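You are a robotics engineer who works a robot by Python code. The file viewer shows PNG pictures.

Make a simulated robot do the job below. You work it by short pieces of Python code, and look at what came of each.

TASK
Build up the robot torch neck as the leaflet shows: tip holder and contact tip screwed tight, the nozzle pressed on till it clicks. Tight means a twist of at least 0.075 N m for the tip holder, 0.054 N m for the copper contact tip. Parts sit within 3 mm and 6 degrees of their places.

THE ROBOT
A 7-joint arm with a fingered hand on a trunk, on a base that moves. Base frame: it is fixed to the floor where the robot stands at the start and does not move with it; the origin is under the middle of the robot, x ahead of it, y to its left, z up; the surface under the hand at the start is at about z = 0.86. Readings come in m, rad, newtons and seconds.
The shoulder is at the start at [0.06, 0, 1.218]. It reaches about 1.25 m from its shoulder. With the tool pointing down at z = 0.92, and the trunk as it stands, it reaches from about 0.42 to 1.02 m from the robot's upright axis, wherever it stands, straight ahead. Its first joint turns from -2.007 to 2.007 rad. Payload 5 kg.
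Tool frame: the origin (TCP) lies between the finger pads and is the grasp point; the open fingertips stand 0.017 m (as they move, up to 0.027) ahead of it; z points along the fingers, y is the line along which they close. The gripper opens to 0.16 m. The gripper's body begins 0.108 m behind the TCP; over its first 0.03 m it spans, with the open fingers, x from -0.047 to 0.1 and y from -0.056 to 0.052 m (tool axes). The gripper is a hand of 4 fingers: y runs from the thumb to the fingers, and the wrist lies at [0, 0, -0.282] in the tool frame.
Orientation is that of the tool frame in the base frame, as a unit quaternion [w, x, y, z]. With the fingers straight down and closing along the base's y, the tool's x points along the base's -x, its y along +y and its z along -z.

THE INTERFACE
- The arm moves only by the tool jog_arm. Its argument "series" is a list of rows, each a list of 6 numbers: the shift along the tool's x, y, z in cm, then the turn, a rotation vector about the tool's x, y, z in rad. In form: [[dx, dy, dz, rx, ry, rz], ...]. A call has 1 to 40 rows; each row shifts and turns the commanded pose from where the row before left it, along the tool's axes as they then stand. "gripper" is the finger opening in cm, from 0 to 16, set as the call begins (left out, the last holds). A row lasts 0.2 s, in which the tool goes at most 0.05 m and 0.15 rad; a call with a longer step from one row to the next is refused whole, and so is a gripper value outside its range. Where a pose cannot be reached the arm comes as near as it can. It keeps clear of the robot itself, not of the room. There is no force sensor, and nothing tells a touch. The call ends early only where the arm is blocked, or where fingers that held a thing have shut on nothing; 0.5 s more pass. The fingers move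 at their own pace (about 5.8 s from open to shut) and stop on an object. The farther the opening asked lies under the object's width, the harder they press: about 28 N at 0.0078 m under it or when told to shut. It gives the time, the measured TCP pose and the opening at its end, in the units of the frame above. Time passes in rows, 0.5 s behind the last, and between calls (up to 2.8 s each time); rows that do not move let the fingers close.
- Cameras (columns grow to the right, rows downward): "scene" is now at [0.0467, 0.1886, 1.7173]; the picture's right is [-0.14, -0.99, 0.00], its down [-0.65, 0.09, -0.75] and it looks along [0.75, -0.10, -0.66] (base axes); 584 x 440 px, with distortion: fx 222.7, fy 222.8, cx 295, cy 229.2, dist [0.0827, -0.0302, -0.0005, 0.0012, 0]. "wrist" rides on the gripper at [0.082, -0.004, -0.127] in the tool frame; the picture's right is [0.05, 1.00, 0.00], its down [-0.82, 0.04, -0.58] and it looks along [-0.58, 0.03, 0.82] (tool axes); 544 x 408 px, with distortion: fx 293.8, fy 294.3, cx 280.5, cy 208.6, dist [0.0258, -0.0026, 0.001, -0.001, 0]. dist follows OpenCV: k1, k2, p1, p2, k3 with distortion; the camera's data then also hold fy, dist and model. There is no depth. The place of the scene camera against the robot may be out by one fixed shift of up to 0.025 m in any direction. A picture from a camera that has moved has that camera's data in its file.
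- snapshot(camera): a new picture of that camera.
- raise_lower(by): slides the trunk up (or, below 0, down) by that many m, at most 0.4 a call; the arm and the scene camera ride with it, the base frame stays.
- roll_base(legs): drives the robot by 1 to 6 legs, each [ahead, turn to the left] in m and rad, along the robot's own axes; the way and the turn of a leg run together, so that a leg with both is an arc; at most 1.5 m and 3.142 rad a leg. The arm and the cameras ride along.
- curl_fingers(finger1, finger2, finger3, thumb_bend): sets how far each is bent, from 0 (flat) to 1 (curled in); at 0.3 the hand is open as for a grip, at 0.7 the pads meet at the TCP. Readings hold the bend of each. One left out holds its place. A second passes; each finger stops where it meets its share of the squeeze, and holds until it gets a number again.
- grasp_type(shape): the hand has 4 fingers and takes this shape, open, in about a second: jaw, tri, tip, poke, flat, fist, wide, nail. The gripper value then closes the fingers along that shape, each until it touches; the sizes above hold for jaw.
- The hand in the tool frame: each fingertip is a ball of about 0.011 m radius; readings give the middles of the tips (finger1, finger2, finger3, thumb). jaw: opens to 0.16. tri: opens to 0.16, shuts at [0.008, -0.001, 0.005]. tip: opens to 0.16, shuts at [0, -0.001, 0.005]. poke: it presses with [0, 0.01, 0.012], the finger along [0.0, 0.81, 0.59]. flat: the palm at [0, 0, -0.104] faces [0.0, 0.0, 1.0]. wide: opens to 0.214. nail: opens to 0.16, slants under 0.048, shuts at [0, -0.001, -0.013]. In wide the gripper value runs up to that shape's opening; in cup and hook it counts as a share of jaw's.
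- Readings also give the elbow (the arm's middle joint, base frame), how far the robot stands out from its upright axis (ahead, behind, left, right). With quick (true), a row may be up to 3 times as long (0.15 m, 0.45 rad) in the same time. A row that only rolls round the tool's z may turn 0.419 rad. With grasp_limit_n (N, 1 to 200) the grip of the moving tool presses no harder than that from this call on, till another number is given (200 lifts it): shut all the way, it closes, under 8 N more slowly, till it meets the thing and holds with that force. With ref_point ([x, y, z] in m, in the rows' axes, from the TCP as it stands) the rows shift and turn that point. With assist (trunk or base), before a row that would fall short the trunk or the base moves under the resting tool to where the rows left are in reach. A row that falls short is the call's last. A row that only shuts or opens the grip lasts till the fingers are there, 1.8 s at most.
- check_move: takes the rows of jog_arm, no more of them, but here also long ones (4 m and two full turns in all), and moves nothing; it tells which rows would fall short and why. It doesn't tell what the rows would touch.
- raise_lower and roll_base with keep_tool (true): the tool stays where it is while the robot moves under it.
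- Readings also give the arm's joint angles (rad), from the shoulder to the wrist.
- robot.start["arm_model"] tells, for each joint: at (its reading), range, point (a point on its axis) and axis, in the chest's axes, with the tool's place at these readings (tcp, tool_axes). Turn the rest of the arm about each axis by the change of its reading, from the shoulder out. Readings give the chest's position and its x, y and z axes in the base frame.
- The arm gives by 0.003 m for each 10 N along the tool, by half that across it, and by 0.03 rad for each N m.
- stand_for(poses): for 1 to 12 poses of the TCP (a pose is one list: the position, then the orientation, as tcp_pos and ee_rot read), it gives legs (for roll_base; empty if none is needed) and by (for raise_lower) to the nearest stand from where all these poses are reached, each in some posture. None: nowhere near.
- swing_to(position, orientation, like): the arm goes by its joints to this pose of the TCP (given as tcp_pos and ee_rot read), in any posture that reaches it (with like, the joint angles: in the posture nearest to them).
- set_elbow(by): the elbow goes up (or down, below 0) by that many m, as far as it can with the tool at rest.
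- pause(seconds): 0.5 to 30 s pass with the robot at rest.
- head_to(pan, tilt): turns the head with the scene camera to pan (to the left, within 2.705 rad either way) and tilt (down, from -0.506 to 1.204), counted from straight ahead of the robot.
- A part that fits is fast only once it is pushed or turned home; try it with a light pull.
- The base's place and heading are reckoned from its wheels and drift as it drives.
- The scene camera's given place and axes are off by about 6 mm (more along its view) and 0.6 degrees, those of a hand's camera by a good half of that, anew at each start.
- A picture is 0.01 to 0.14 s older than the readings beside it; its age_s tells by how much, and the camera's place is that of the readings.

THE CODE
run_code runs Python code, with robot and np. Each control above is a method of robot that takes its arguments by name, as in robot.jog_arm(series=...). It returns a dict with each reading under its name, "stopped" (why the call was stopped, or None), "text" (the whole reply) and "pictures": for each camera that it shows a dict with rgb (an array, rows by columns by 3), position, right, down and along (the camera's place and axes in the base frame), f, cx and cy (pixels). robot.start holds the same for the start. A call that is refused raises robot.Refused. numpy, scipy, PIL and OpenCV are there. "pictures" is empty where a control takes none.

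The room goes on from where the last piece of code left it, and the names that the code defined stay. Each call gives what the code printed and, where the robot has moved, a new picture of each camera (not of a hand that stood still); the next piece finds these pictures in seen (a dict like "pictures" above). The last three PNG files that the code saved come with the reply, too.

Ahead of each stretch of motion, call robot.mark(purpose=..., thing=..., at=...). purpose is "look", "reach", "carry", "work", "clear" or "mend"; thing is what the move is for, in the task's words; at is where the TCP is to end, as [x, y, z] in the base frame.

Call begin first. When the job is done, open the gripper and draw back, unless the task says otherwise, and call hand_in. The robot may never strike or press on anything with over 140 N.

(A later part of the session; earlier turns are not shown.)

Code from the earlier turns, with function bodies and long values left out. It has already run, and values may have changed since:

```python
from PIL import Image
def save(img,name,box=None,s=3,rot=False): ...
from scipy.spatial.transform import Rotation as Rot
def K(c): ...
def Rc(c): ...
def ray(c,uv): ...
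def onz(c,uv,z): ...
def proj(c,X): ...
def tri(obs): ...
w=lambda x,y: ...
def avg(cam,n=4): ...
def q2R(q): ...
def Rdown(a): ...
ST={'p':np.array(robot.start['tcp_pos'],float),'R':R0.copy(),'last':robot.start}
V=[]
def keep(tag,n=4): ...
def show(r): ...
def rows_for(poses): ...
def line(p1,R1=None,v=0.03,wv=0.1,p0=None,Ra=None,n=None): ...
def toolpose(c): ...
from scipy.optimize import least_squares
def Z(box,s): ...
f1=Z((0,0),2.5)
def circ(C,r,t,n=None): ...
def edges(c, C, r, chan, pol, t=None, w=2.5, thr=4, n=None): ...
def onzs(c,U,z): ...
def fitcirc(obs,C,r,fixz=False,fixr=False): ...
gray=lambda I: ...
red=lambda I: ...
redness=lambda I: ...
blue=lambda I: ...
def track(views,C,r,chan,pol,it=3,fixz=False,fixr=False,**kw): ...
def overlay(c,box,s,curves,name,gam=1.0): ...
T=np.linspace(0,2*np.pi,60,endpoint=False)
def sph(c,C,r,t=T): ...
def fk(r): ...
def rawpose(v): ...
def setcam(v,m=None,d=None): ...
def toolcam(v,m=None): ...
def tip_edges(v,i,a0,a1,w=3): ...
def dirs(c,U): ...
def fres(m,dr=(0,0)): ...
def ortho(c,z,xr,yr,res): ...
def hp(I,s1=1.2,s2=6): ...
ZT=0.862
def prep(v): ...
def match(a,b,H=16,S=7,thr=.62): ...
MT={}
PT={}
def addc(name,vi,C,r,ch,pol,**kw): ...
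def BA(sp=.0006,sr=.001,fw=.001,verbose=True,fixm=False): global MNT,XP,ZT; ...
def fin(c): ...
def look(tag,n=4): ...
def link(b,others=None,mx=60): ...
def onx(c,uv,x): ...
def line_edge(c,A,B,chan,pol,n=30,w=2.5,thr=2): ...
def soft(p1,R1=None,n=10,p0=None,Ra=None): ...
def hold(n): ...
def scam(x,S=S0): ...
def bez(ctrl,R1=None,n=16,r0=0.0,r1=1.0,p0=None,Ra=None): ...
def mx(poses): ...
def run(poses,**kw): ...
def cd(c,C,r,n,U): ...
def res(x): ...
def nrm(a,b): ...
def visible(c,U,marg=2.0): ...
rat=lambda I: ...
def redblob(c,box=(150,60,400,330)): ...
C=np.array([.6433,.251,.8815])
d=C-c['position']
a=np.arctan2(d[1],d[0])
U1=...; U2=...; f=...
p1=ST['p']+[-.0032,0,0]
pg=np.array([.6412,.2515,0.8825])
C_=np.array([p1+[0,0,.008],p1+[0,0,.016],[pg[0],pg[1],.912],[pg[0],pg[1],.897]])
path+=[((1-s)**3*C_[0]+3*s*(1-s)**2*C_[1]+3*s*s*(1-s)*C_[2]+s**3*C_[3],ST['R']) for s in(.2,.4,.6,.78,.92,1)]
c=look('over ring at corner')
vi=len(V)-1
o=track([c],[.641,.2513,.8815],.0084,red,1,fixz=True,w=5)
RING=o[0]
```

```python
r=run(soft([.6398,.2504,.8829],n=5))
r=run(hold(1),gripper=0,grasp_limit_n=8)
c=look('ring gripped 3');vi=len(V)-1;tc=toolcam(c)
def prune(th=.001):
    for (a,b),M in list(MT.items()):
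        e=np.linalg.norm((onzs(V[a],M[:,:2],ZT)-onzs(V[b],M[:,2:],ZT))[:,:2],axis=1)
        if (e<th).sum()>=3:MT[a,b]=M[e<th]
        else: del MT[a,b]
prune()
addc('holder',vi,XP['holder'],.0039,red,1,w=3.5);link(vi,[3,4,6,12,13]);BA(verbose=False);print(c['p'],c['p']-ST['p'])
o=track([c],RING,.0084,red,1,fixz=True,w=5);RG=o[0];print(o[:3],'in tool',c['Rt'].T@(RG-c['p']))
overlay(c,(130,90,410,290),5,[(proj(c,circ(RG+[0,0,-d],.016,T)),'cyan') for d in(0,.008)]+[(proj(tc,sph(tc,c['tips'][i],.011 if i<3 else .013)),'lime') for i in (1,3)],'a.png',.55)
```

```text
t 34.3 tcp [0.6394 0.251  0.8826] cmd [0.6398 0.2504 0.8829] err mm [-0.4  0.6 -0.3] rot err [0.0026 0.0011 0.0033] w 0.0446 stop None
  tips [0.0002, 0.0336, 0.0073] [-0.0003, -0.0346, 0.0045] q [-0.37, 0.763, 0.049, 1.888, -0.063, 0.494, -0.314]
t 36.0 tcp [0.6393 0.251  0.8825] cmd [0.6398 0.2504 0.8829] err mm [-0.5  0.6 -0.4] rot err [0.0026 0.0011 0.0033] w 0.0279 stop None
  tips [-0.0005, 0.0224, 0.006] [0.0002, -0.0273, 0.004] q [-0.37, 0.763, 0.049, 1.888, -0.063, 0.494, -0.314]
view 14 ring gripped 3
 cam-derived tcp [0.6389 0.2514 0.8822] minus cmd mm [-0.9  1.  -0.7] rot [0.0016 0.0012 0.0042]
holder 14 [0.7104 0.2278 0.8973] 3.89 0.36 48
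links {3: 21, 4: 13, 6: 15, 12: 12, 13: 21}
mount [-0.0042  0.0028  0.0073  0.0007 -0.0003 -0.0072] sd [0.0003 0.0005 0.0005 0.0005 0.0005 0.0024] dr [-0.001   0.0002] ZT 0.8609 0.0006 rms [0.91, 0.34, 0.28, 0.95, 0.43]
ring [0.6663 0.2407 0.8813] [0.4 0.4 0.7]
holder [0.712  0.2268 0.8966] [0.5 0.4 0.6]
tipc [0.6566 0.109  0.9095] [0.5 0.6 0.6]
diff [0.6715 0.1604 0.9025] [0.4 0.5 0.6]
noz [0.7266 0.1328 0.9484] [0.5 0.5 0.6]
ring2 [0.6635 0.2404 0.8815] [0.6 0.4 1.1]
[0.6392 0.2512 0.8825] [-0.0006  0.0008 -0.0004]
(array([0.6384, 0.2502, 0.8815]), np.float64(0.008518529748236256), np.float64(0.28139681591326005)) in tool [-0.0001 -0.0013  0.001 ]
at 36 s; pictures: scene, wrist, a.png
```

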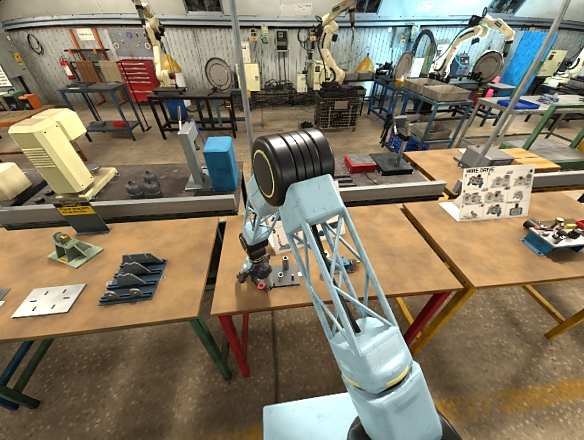

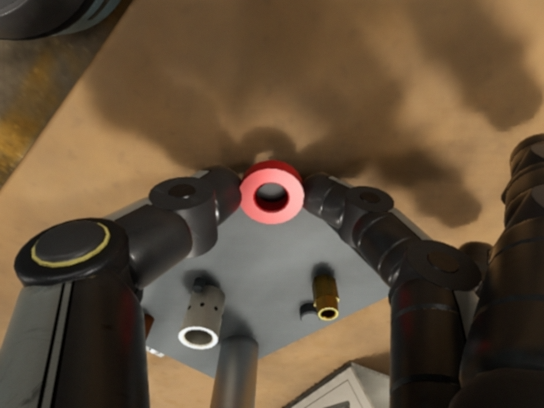

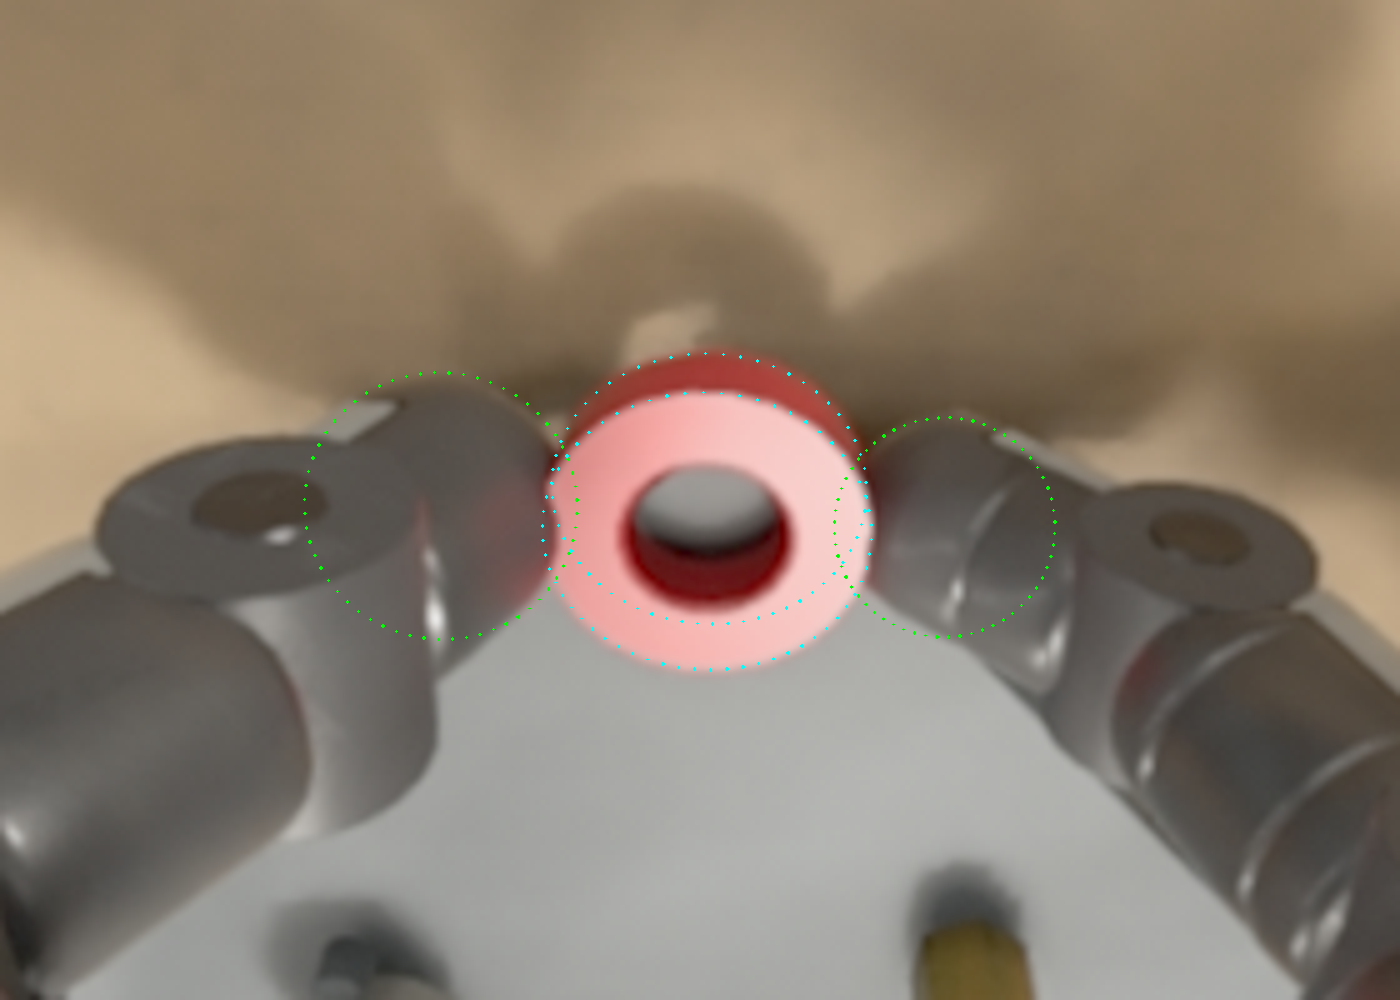

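```python
def cub(C,ss,R=None):
    C=np.array(C,float);return [((1-s)**3*C[0]+3*s*(1-s)**2*C[1]+3*s*s*(1-s)*C[2]+s**3*C[3],ST['R'] if R is None else R) for s in ss]
robot.mark(purpose='carry',thing='red insulating ring',at=[0.709,-0.050,0.971])
p0=ST['p'].copy()
r=run([(p0+[0,0,z],ST['R']) for z in(.003,.009,.017)])
if r['width']>.0265 and not r['stopped']:
    path=bez([p0+[0,0,.14],[.69,.08,1.085],[.709,-.050,1.06]],Rdown(.6),n=17);print(mx(path))
    r=run(path)
c=look('ring above neck');save(c['rgb'],'a.png',None,2.5)
```

```text
t 37.0 tcp [0.639  0.2507 0.9001] cmd [0.6398 0.2504 0.8999] err mm [-0.8  0.3  0.2] rot err [0.0026 0.0011 0.0033] w 0.0279 stop None
  tips [-0.0005, 0.0224, 0.006] [0.0002, -0.0273, 0.004] q [-0.368, 0.733, 0.052, 1.892, -0.063, 0.518, -0.314]
(17, np.float64(3.590229860110746), np.float64(0.014695705271728131))
t 40.7 tcp [ 0.7096 -0.0496  1.0582] cmd [ 0.709 -0.05   1.06 ] err mm [ 0.6  0.4 -1.8] rot err [-0.0057  0.0018 -0.0011] w 0.0279 stop None
  tips [-0.0005, 0.0224, 0.006] [0.0002, -0.0273, 0.004] q [0.138, 0.529, 0.082, 1.806, -0.063, 0.812, -0.995]
view 15 ring above neck
 cam-derived tcp [ 0.7092 -0.0504  1.0595] minus cmd mm [ 0.2 -0.4 -0.5] rot [-0.0038  0.0015 -0.0002]
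at 41 s; pictures: scene, wrist, a.png
```

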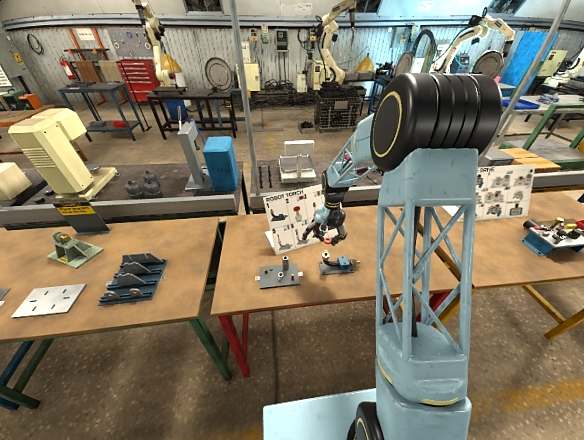

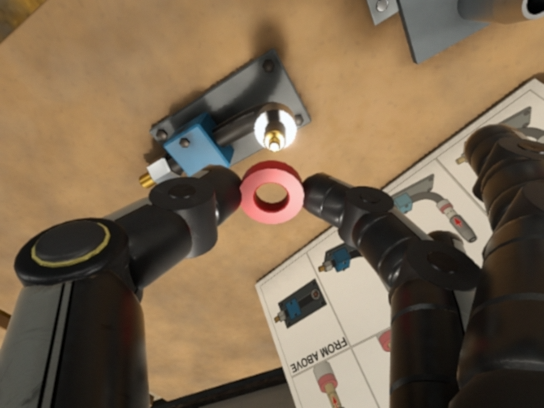

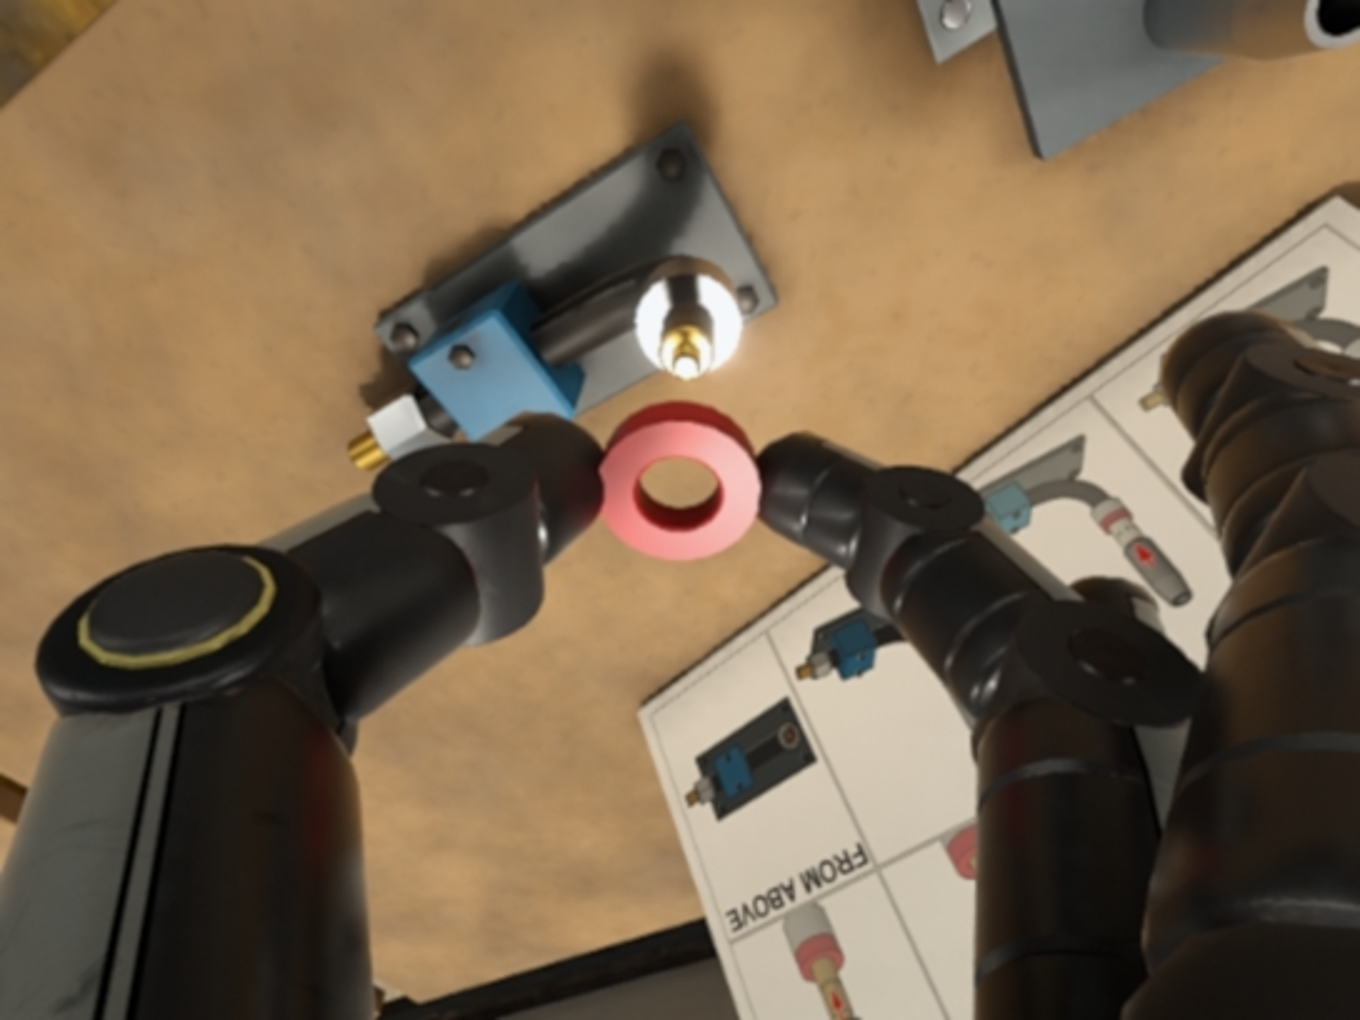

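```python
link(15,[0,1],mx=120)
save(V[15]['rgb'],'a.png',(240,95,310,160),16)
save(V[0]['rgb'],'b.png',(110,135,165,185),20)
```

```text
links {0: 86, 1: 16}
at 41 s; pictures: a.png, b.png
```

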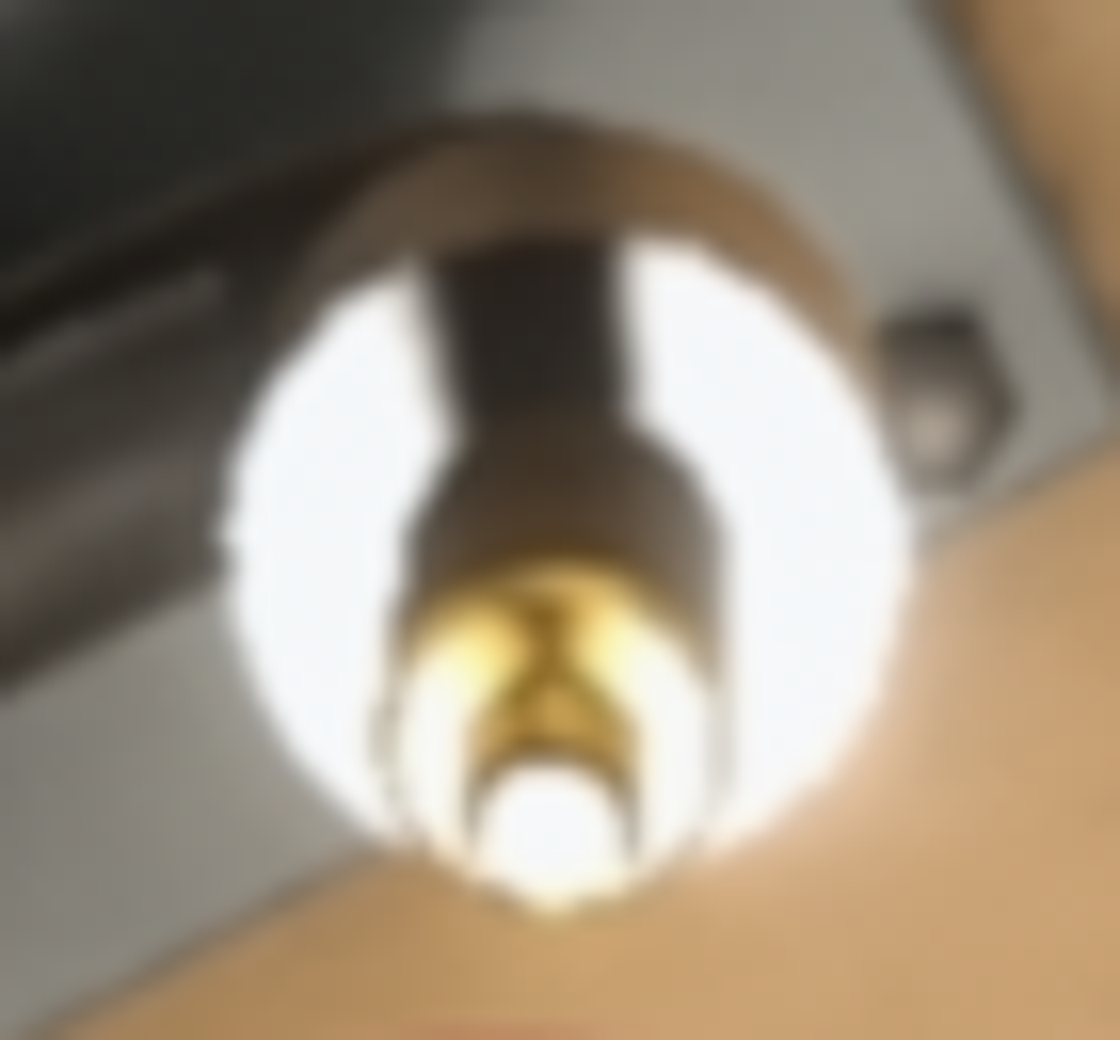

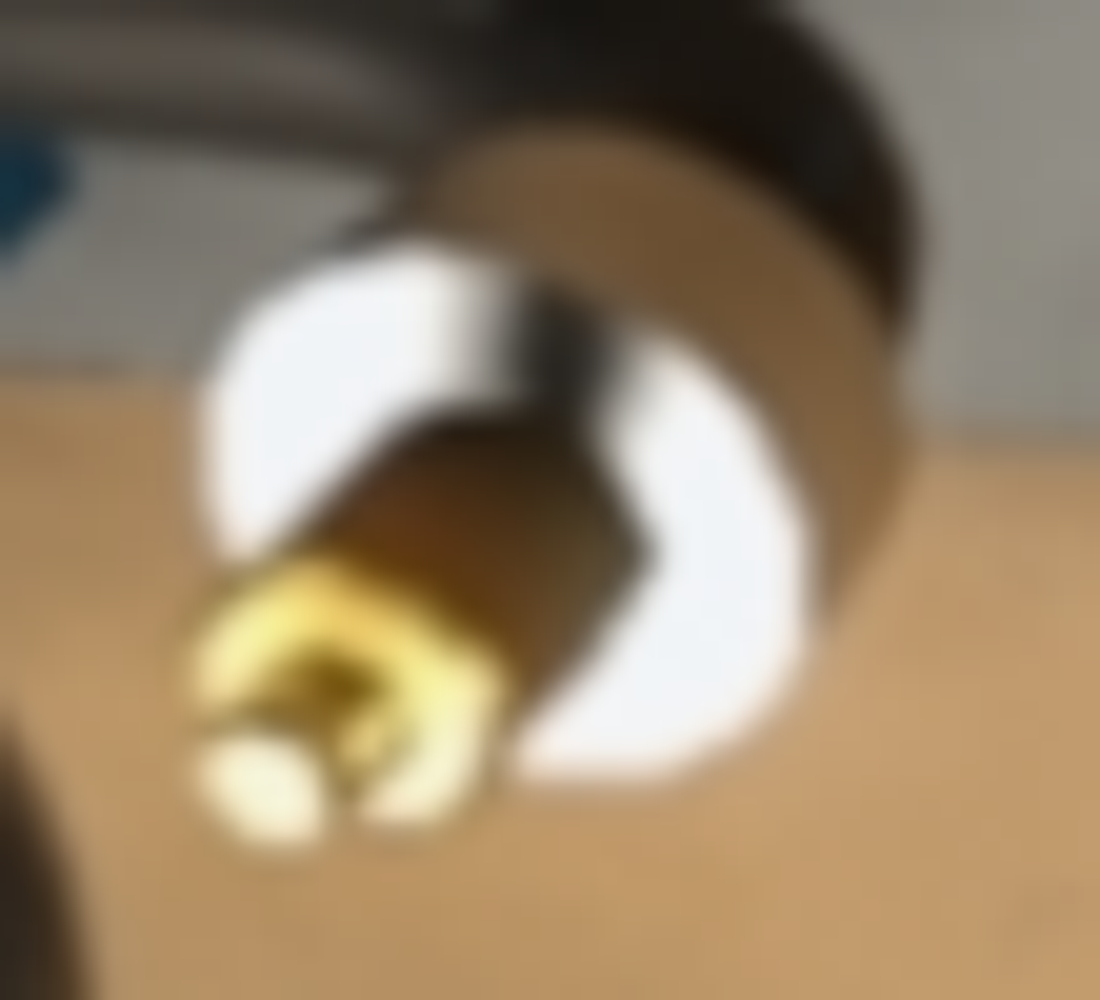

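```python
za=Z((240,95),16);zb=Z((110,135),20)
PT['stud']={0:np.array(zb(262,790)),15:np.array(za(550,834))}
PT['shoulder']={0:np.array(zb(347,694)),15:np.array(za(556,728))}
Cc=tri([(V[0],zb(505,511)),(V[15],za(568,560))])[0];print(Cc)
addc('collar',0,Cc,.016,blue,-1,thr=25);addc('collar',15,Cc,.016,blue,-1,thr=25)
PT['nb1']={0:np.array(w(576,212)),1:np.array(f1(33,286)),15:np.array(f1(671,166))}
PT['bolt']={0:np.array(w(245,257)),15:np.array(f1(461,357))}
BA(verbose=False);c=V[15];print(c['p'],c['p']-ST['p'],c['d'])
tc=toolcam(c);print(track([tc],[0,-.0013,.001],.0084,red,1,fixz=True,w=3,thr=10)[:3])
t14=toolcam(V[14])
for t_ in(t14,tc):
    print(track([t_],[0,-.0013,.001],.016,red,-1,fixz=True,w=2,thr=10,t=np.r_[np.linspace(-1,1,20),np.linspace(2.1,4.2,20)])[:3])
X=XP['stud'];cur=[(proj(c,circ(XP[k],r_,T)),'cyan') for k,r_ in[('stud',.0032),('shoulder',.0075),('collar',.016)]]
overlay(c,(240,95,310,160),16,cur,'a.png')
```

```text
[ 0.7124 -0.0545  0.9529]
collar 0 [ 0.7128 -0.0544  0.9529] 16.47 0.36 37
collar 15 [ 0.7132 -0.0547  0.9529] 16.81 0.4 43
mount [-0.0041  0.0024  0.0071  0.0007 -0.0003 -0.0092] sd [0.0003 0.0004 0.0005 0.0004 0.0005 0.0019] dr [-0.0008 -0.    ] ZT 0.8604 0.0006 rms [0.9, 0.42, 0.28, 0.93, 0.48]
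ring [0.6665 0.2404 0.8809] [0.4 0.4 0.7]
holder [0.7123 0.2266 0.8963] [0.4 0.4 0.6]
tipc [0.657  0.1082 0.9092] [0.4 0.5 0.6]
diff [0.6719 0.1598 0.9022] [0.4 0.4 0.6]
noz [0.7272 0.1323 0.9483] [0.5 0.5 0.6]
ring2 [0.6636 0.2402 0.8811] [0.6 0.4 1.1]
stud [ 0.7095 -0.0517  0.9924] [0.8 0.7 1.1]
shoulder [ 0.7088 -0.0513  0.9829] [0.7 0.7 1.2]
collar [ 0.7101 -0.0521  0.96  ] [0.8 0.7 1.2]
nb1 [ 0.6802 -0.0439  0.8708] [0.7 0.7 0.8]
bolt [ 0.691  -0.1449  0.909 ] [0.9 1.3 1.8]
[ 0.7085 -0.0493  1.059 ] [-0.0005  0.0007 -0.001 ] [-0.0007  0.0011 -0.0005  0.0004 -0.0006 -0.0007]
(array([-0.    , -0.0016,  0.001 ]), np.float64(0.008735091635996457), np.float64(0.2264774695338766))
(array([-0.0002, -0.0015,  0.001 ]), np.float64(0.01608665624578282), np.float64(0.10689544968314856))
(array([-0.0002, -0.0015,  0.001 ]), np.float64(0.01604653470545082), np.float64(0.09649385609707785))
at 41 s; pictures: a.png
```

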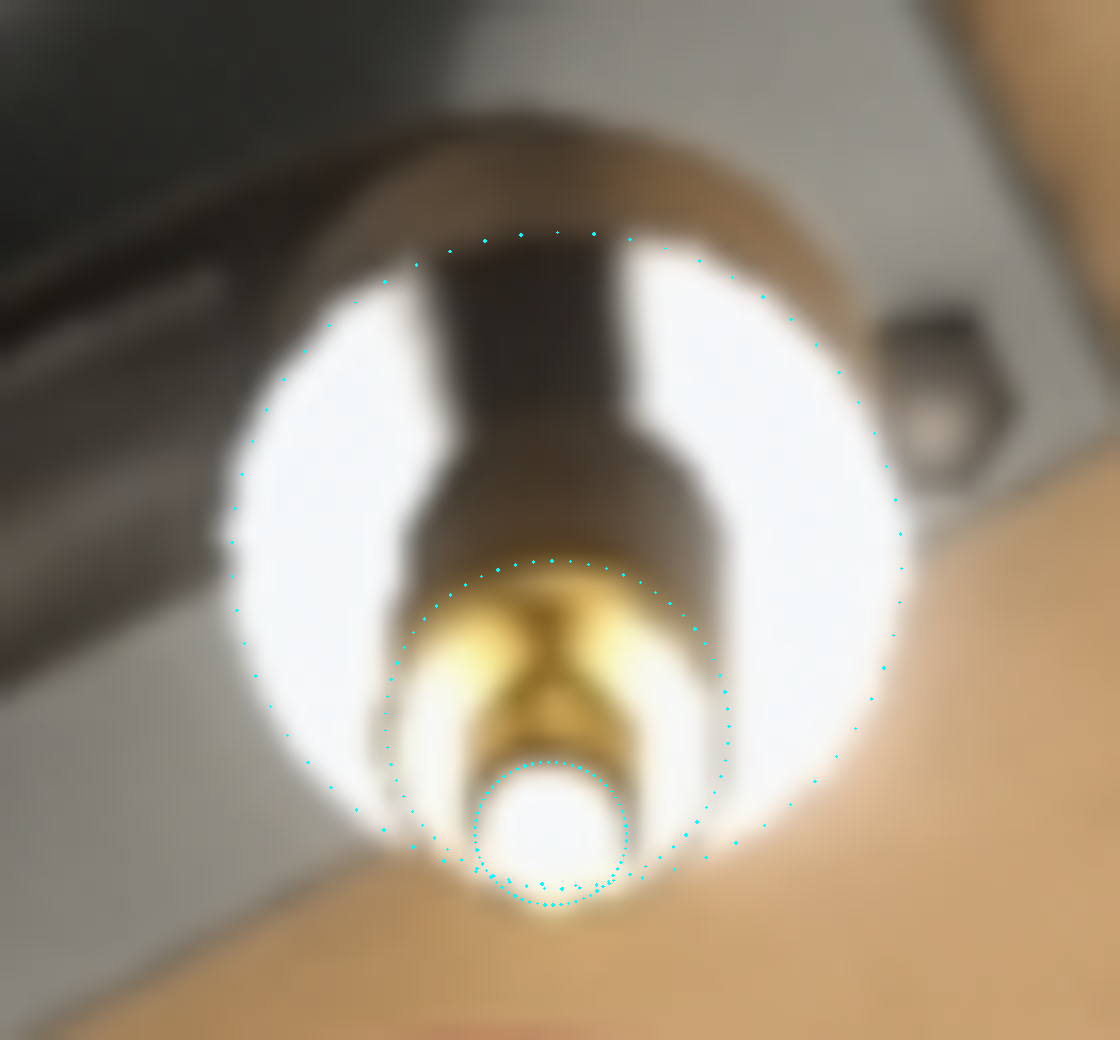

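```python
r=run(soft([.7104,-.0506,.9945],n=9))
c=look('ring round stud');vi=len(V)-1;link(vi,[0,15],mx=120)
overlay(c,(230,140,320,230),12,[(proj(c,circ(XP[k],r_,T)),'cyan') for k,r_ in[('stud',.0032),('collar',.016)]],'a.png')
```

```text
t 42.6 tcp [ 0.7106 -0.0497  0.992 ] cmd [ 0.7104 -0.0506  0.9945] err mm [ 0.2  0.9 -2.5] rot err [-0.0057  0.0018 -0.0011] w 0.0279 stop None
  tips [-0.0005, 0.0224, 0.006] [0.0002, -0.0273, 0.004] q [0.133, 0.618, 0.077, 1.827, -0.075, 0.702, -0.983]
view 16 ring round stud
 cam-derived tcp [ 0.7114 -0.0498  0.9924] minus cmd mm [ 1.   0.8 -2.1] rot [-0.0028  0.0025 -0.0014]
links {0: 74, 15: 120}
at 43 s; pictures: scene, wrist, a.png
```

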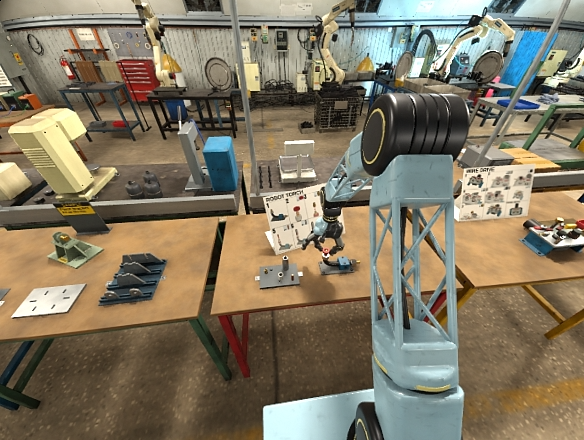

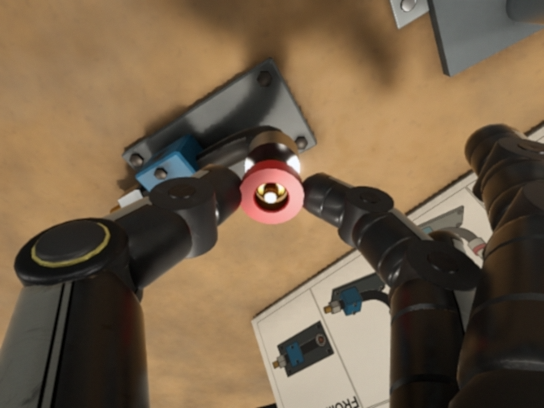

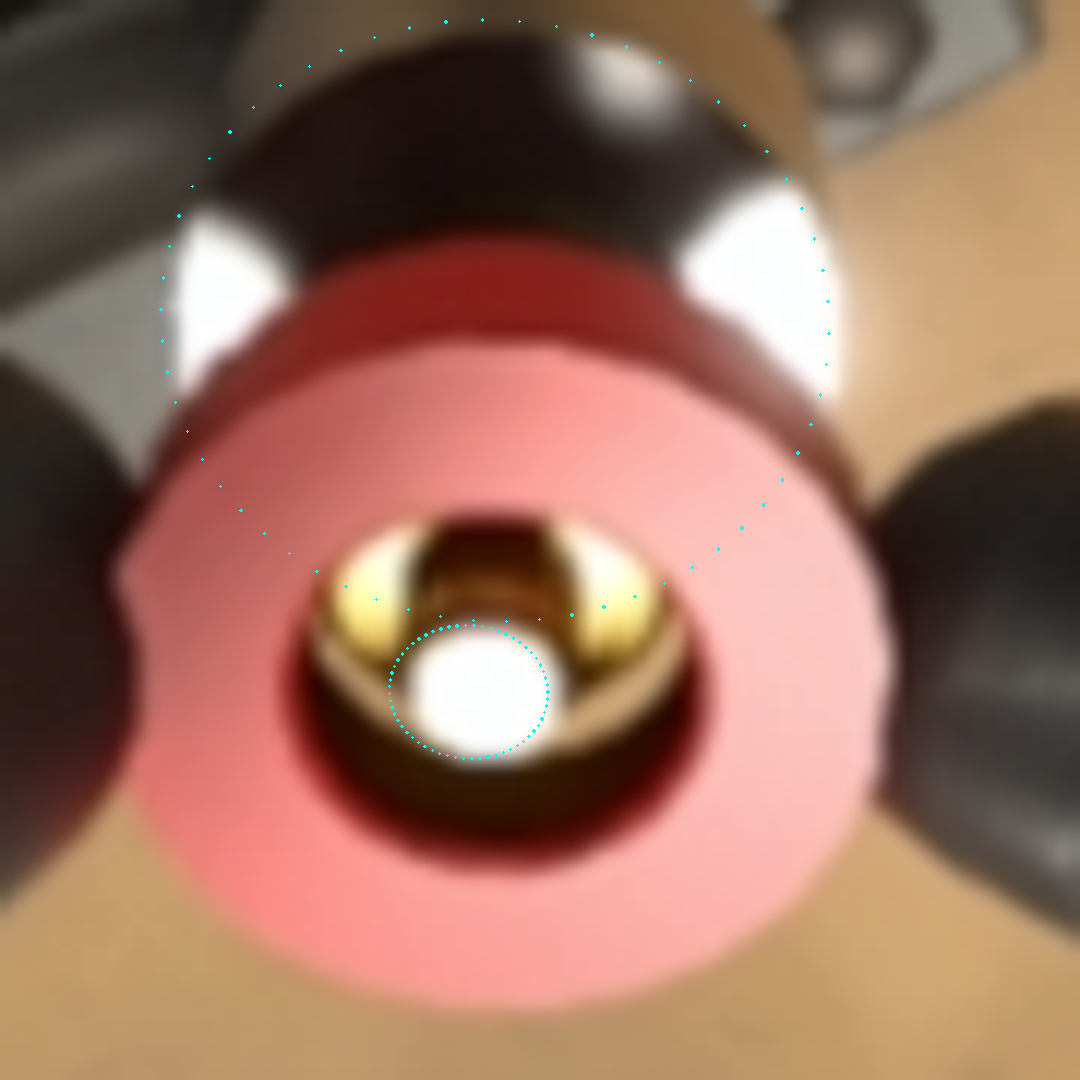

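```python
zc=Z((230,140),12)
addc('stud',16,onz(c,zc(487,694),.9924),.003,blue,-1,thr=15)
PT['nb1'][16]=None;del PT['nb1'][16]
d=XP['collar']-c['position'];a=np.arctan2(d[1],d[0]);C=XP['collar']+[.0006,.0003,0]
for it in range(3):
    U=np.vstack([edges(c,C,.016,gray,1,a+np.pi+np.linspace(-1,1,24),thr=6),edges(c,C,.016,blue,-1,np.r_[a+np.linspace(1.35,1.9,8),a-np.linspace(1.35,1.9,8)],thr=25)]);C,rr,e=fitcirc([(c,U)],C,.016,fixz=True)
print(C,rr,e);PT['collar'][16]=proj(c,C)[0]
BA(verbose=False);print(c['p'],c['p']-ST['p'],c['d'])
for k in('stud','shoulder','collar'):print(k,c['Rt'].T@(XP[k]-c['p']))
```

```text
stud 16 [ 0.7099 -0.0512  0.9924] 3.21 0.28 48
[ 0.7112 -0.052   0.96  ] 0.016131225245475576 0.41664363226735657
mount [-0.0041  0.0023  0.0071  0.0008 -0.0003 -0.0103] sd [0.0003 0.0004 0.0005 0.0004 0.0005 0.0015] dr [-0.0008 -0.0001] ZT 0.8604 0.0006 rms [0.87, 0.5, 0.28, 0.95, 0.52]
ring [0.6665 0.2404 0.8809] [0.4 0.3 0.7]
holder [0.7123 0.2266 0.8962] [0.4 0.3 0.6]
tipc [0.6572 0.1082 0.9092] [0.4 0.4 0.6]
diff [0.672  0.1598 0.9022] [0.4 0.4 0.6]
noz [0.7273 0.1323 0.9483] [0.4 0.4 0.6]
ring2 [0.6636 0.2401 0.8811] [0.6 0.4 1.1]
stud [ 0.7098 -0.0517  0.9923] [0.7 0.6 1. ]
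shoulder [ 0.7091 -0.0512  0.9828] [0.7 0.6 1.1]
collar [ 0.7105 -0.052   0.9605] [0.7 0.7 1.4]
nb1 [ 0.6805 -0.0438  0.8708] [0.6 0.6 0.8]
bolt [ 0.6915 -0.1448  0.909 ] [0.8 1.2 1.7]
[ 0.7107 -0.0498  0.9934] [ 0.0003  0.0008 -0.0011] [-0.0007  0.      0.001  -0.0012 -0.0008 -0.0001]
stud [-0.0003 -0.0021  0.0012]
shoulder [ 0.0005 -0.0021  0.0106]
collar [-0.001  -0.0019  0.033 ]
at 43 s; pictures: none, as the robot has not moved
```

```python
p1=ST['p']+[-.0003,-.0005,0]
r=run([(p1,ST['R'])]+soft(p1+[0,0,-.007],n=4,p0=p1))
c=look('ring on stem');tc=toolcam(c)
o=track([tc],[0,-.0013,.001],.016,red,-1,fixz=True,w=3,thr=10,t=np.r_[np.linspace(-1,1,20),np.linspace(2.1,4.2,20)]);print(o[:3])
save(c['rgb'],'a.png',(220,130,330,240),9)
```

```text
t 44.0 tcp [ 0.7093 -0.0505  0.987 ] cmd [ 0.7101 -0.0511  0.9875] err mm [-0.8  0.6 -0.5] rot err [ 0.0025  0.0013 -0.0011] w 0.0279 stop None
  tips [-0.0005, 0.0224, 0.006] [0.0002, -0.0273, 0.004] q [0.141, 0.627, 0.082, 1.831, -0.072, 0.688, -0.99]
view 17 ring on stem
 cam-derived tcp [ 0.7104 -0.0505  0.9858] minus cmd mm [ 0.3  0.6 -1.7] rot [ 0.0033 -0.0001  0.0008]
(array([-0.0008, -0.0015,  0.001 ]), np.float64(0.01627320495139343), np.float64(0.22970949561165954))
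at 44 s; pictures: scene, wrist, a.png
```

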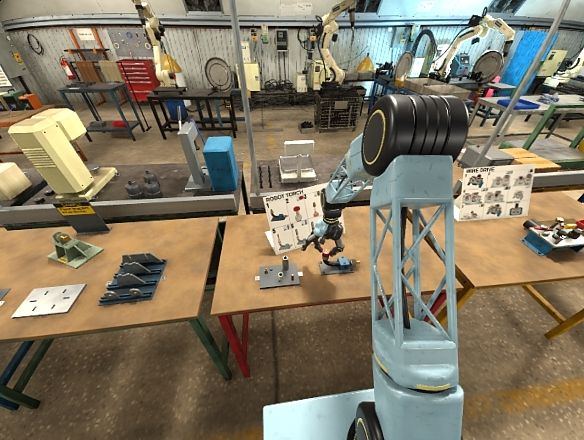

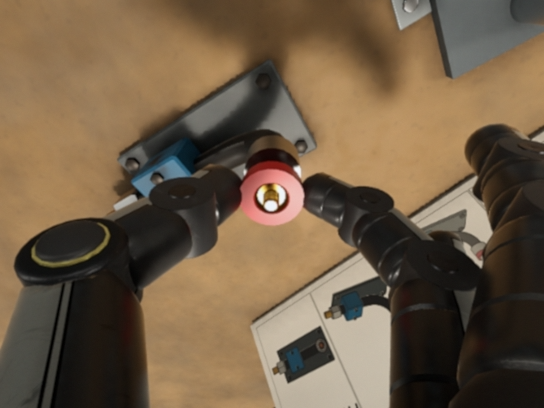

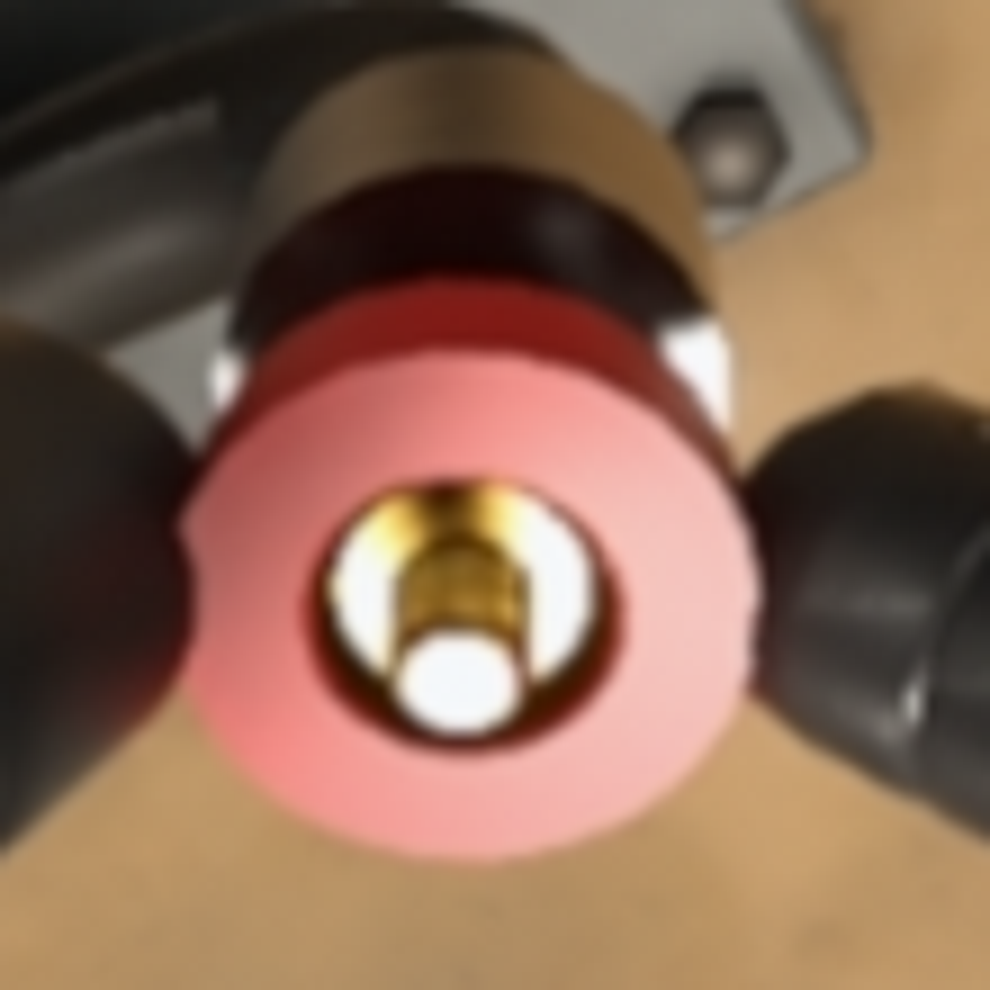

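```python
r=run(soft([ST['p'][0],ST['p'][1],.9700],n=5))
c=look('ring seated');tc=toolcam(c);vi=len(V)-1
o=track([tc],[0,-.0013,.001],.016,red,-1,fixz=True,w=3,thr=10,t=np.r_[np.linspace(-1,1,20),np.linspace(2.1,4.2,20)]);print(o[:3])
overlay(c,(220,130,330,250),9,[(proj(c,circ([.7098,-.0517,z],r_,T)),'cyan') for z,r_ in[(.9923,.0032),(.9605,.016),(.9685,.016)]],'a.png')
```

```text
t 45.2 tcp [ 0.7107 -0.0504  0.9684] cmd [ 0.7101 -0.0511  0.97  ] err mm [ 0.6  0.7 -1.6] rot err [ 0.0025  0.0013 -0.0011] w 0.0279 stop None
  tips [-0.0005, 0.0224, 0.006] [0.0002, -0.0273, 0.004] q [0.14, 0.651, 0.08, 1.834, -0.073, 0.66, -0.988]
view 18 ring seated
 cam-derived tcp [ 0.7096 -0.0517  0.9698] minus cmd mm [-0.5 -0.6 -0.2] rot [ 0.0035 -0.0022 -0.0022]
(array([-0.0011, -0.0015,  0.001 ]), np.float64(0.01607067340247264), np.float64(0.6011993621237554))
at 45 s; pictures: scene, wrist, a.png
```

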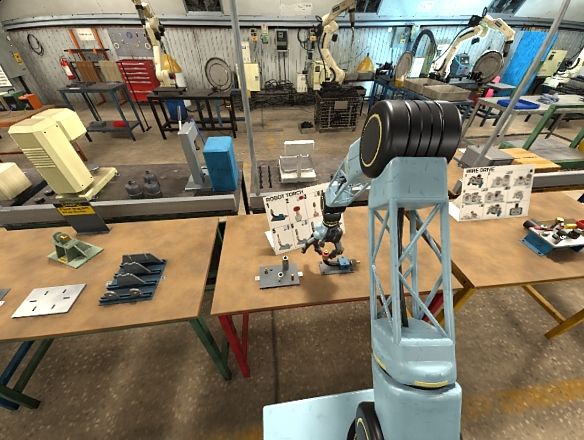

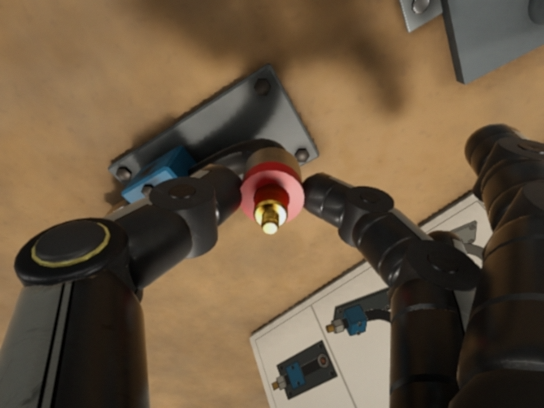

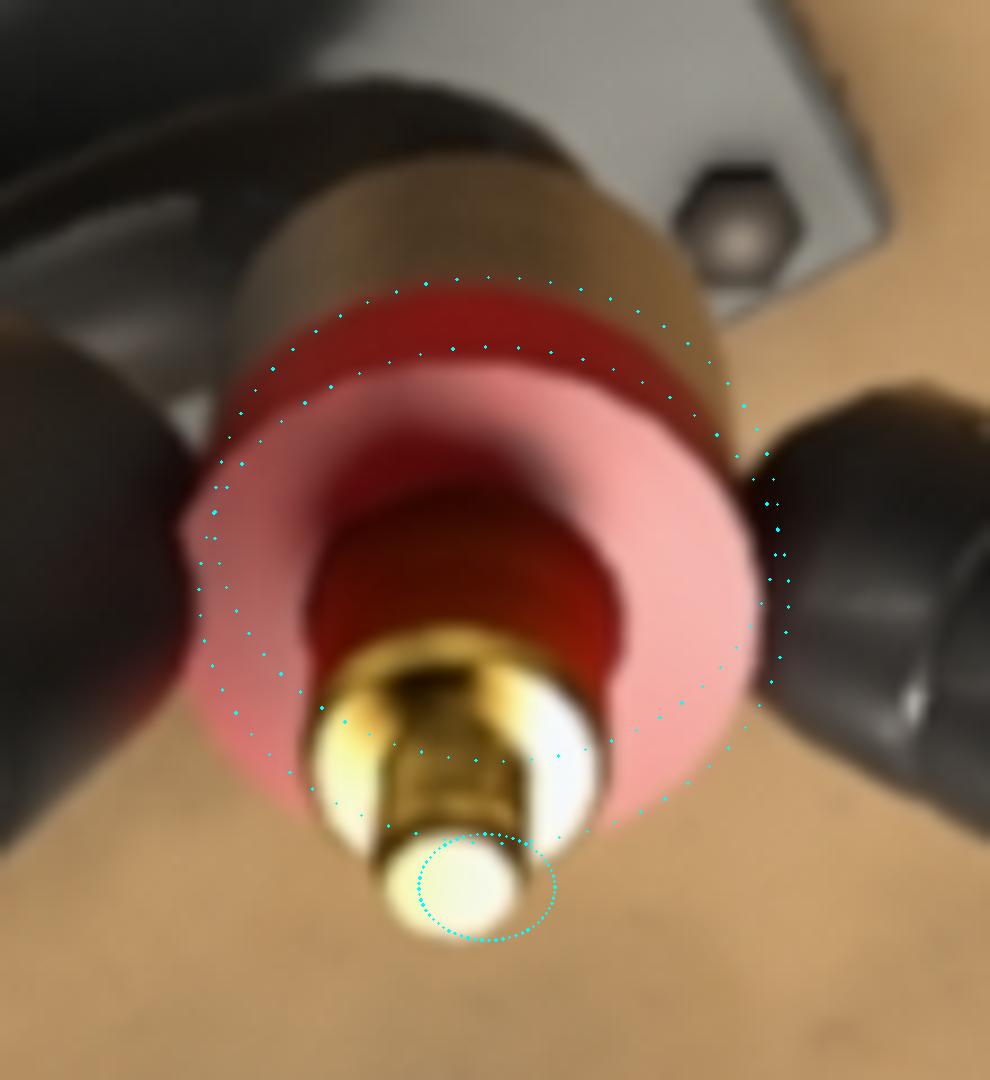

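```python
zd=Z((220,130),9)
addc('stud',18,onz(V[18],zd(451,887),.9923),.003,blue,-1,thr=15);addc('stud',17,onz(V[17],zd(460,683),.9923),.003,blue,-1,thr=15)
link(17,[15,16],40);link(18,[15,16],40);BA(verbose=False)
for i in(15,16,17,18):print(i,V[i]['p'],V[i]['p']-V[i]['cmd_p'],Rot.from_matrix(V[i]['Rt']@V[i]['cmd_R'].T).as_rotvec())
def mosaic(items,name,s=12,hw=(22,30),gam=.6,curves=None):
    ims=[]
    for k,(c,X) in enumerate(items):
        u=np.round(proj(c,X)[0]).astype(int);overlay(c,(u[0]-hw[0],u[1]-hw[1],u[0]+hw[0],u[1]+hw[1]),s,curves(c) if curves else [],'t.bmp',gam);ims.append(np.array(Image.open('t.bmp')))
    Image.fromarray(np.hstack(ims)).save(name)
H=XP['holder'].copy()
mosaic([(V[i],H-[0,0,.012]) for i in(4,7,14)],'a.png')
mosaic([(V[i],XP['tipc']-[0,0,.018]) for i in(2,11,12)],'b.png',s=8,hw=(35,40))
mosaic([(V[i],XP['diff']-[0,0,.015]) for i in(9,11,13)],'c.png',s=6,hw=(45,45))
```

```text
stud 18 [ 0.7089 -0.0531  0.9923] 3.04 0.15 48
stud 17 [ 0.7093 -0.0517  0.9923] 3.09 0.19 48
links {15: 40, 16: 40}
links {15: 40, 16: 40}
mount [-0.0041  0.0024  0.0071  0.0007 -0.0002 -0.0095] sd [0.0003 0.0003 0.0005 0.0004 0.0005 0.0013] dr [-0.0008 -0.0001] ZT 0.8602 0.0006 rms [0.85, 0.5, 0.28, 0.96, 0.5]
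ring [0.6665 0.2403 0.8808] [0.4 0.3 0.7]
holder [0.7124 0.2265 0.8961] [0.4 0.3 0.6]
tipc [0.6571 0.108  0.909 ] [0.4 0.4 0.6]
diff [0.672  0.1597 0.9021] [0.4 0.4 0.6]
noz [0.7273 0.1321 0.9482] [0.4 0.4 0.6]
ring2 [0.6637 0.2401 0.8809] [0.6 0.4 1.1]
stud [ 0.71   -0.0522  0.9916] [0.6 0.5 0.8]
shoulder [ 0.709  -0.0515  0.9827] [0.6 0.6 1.1]
collar [ 0.7103 -0.0523  0.9603] [0.7 0.6 1.4]
nb1 [ 0.6803 -0.0441  0.8707] [0.5 0.6 0.8]
bolt [ 0.6913 -0.1452  0.9088] [0.7 1.1 1.7]
15 [ 0.7088 -0.0495  1.0588] [-0.0002  0.0005 -0.0012] [-0.0031  0.0012 -0.0006]
16 [ 0.7106 -0.0501  0.9934] [ 0.0002  0.0005 -0.0011] [-0.0042  0.0018 -0.0015]
17 [ 0.7102 -0.0504  0.9867] [ 0.0001  0.0007 -0.0008] [ 0.0031 -0.0014 -0.0009]
18 [ 0.7102 -0.0505  0.9696] [ 0.0001  0.0006 -0.0004] [ 0.0044 -0.0009 -0.0012]
at 45 s; pictures: a.png, b.png, c.png
```

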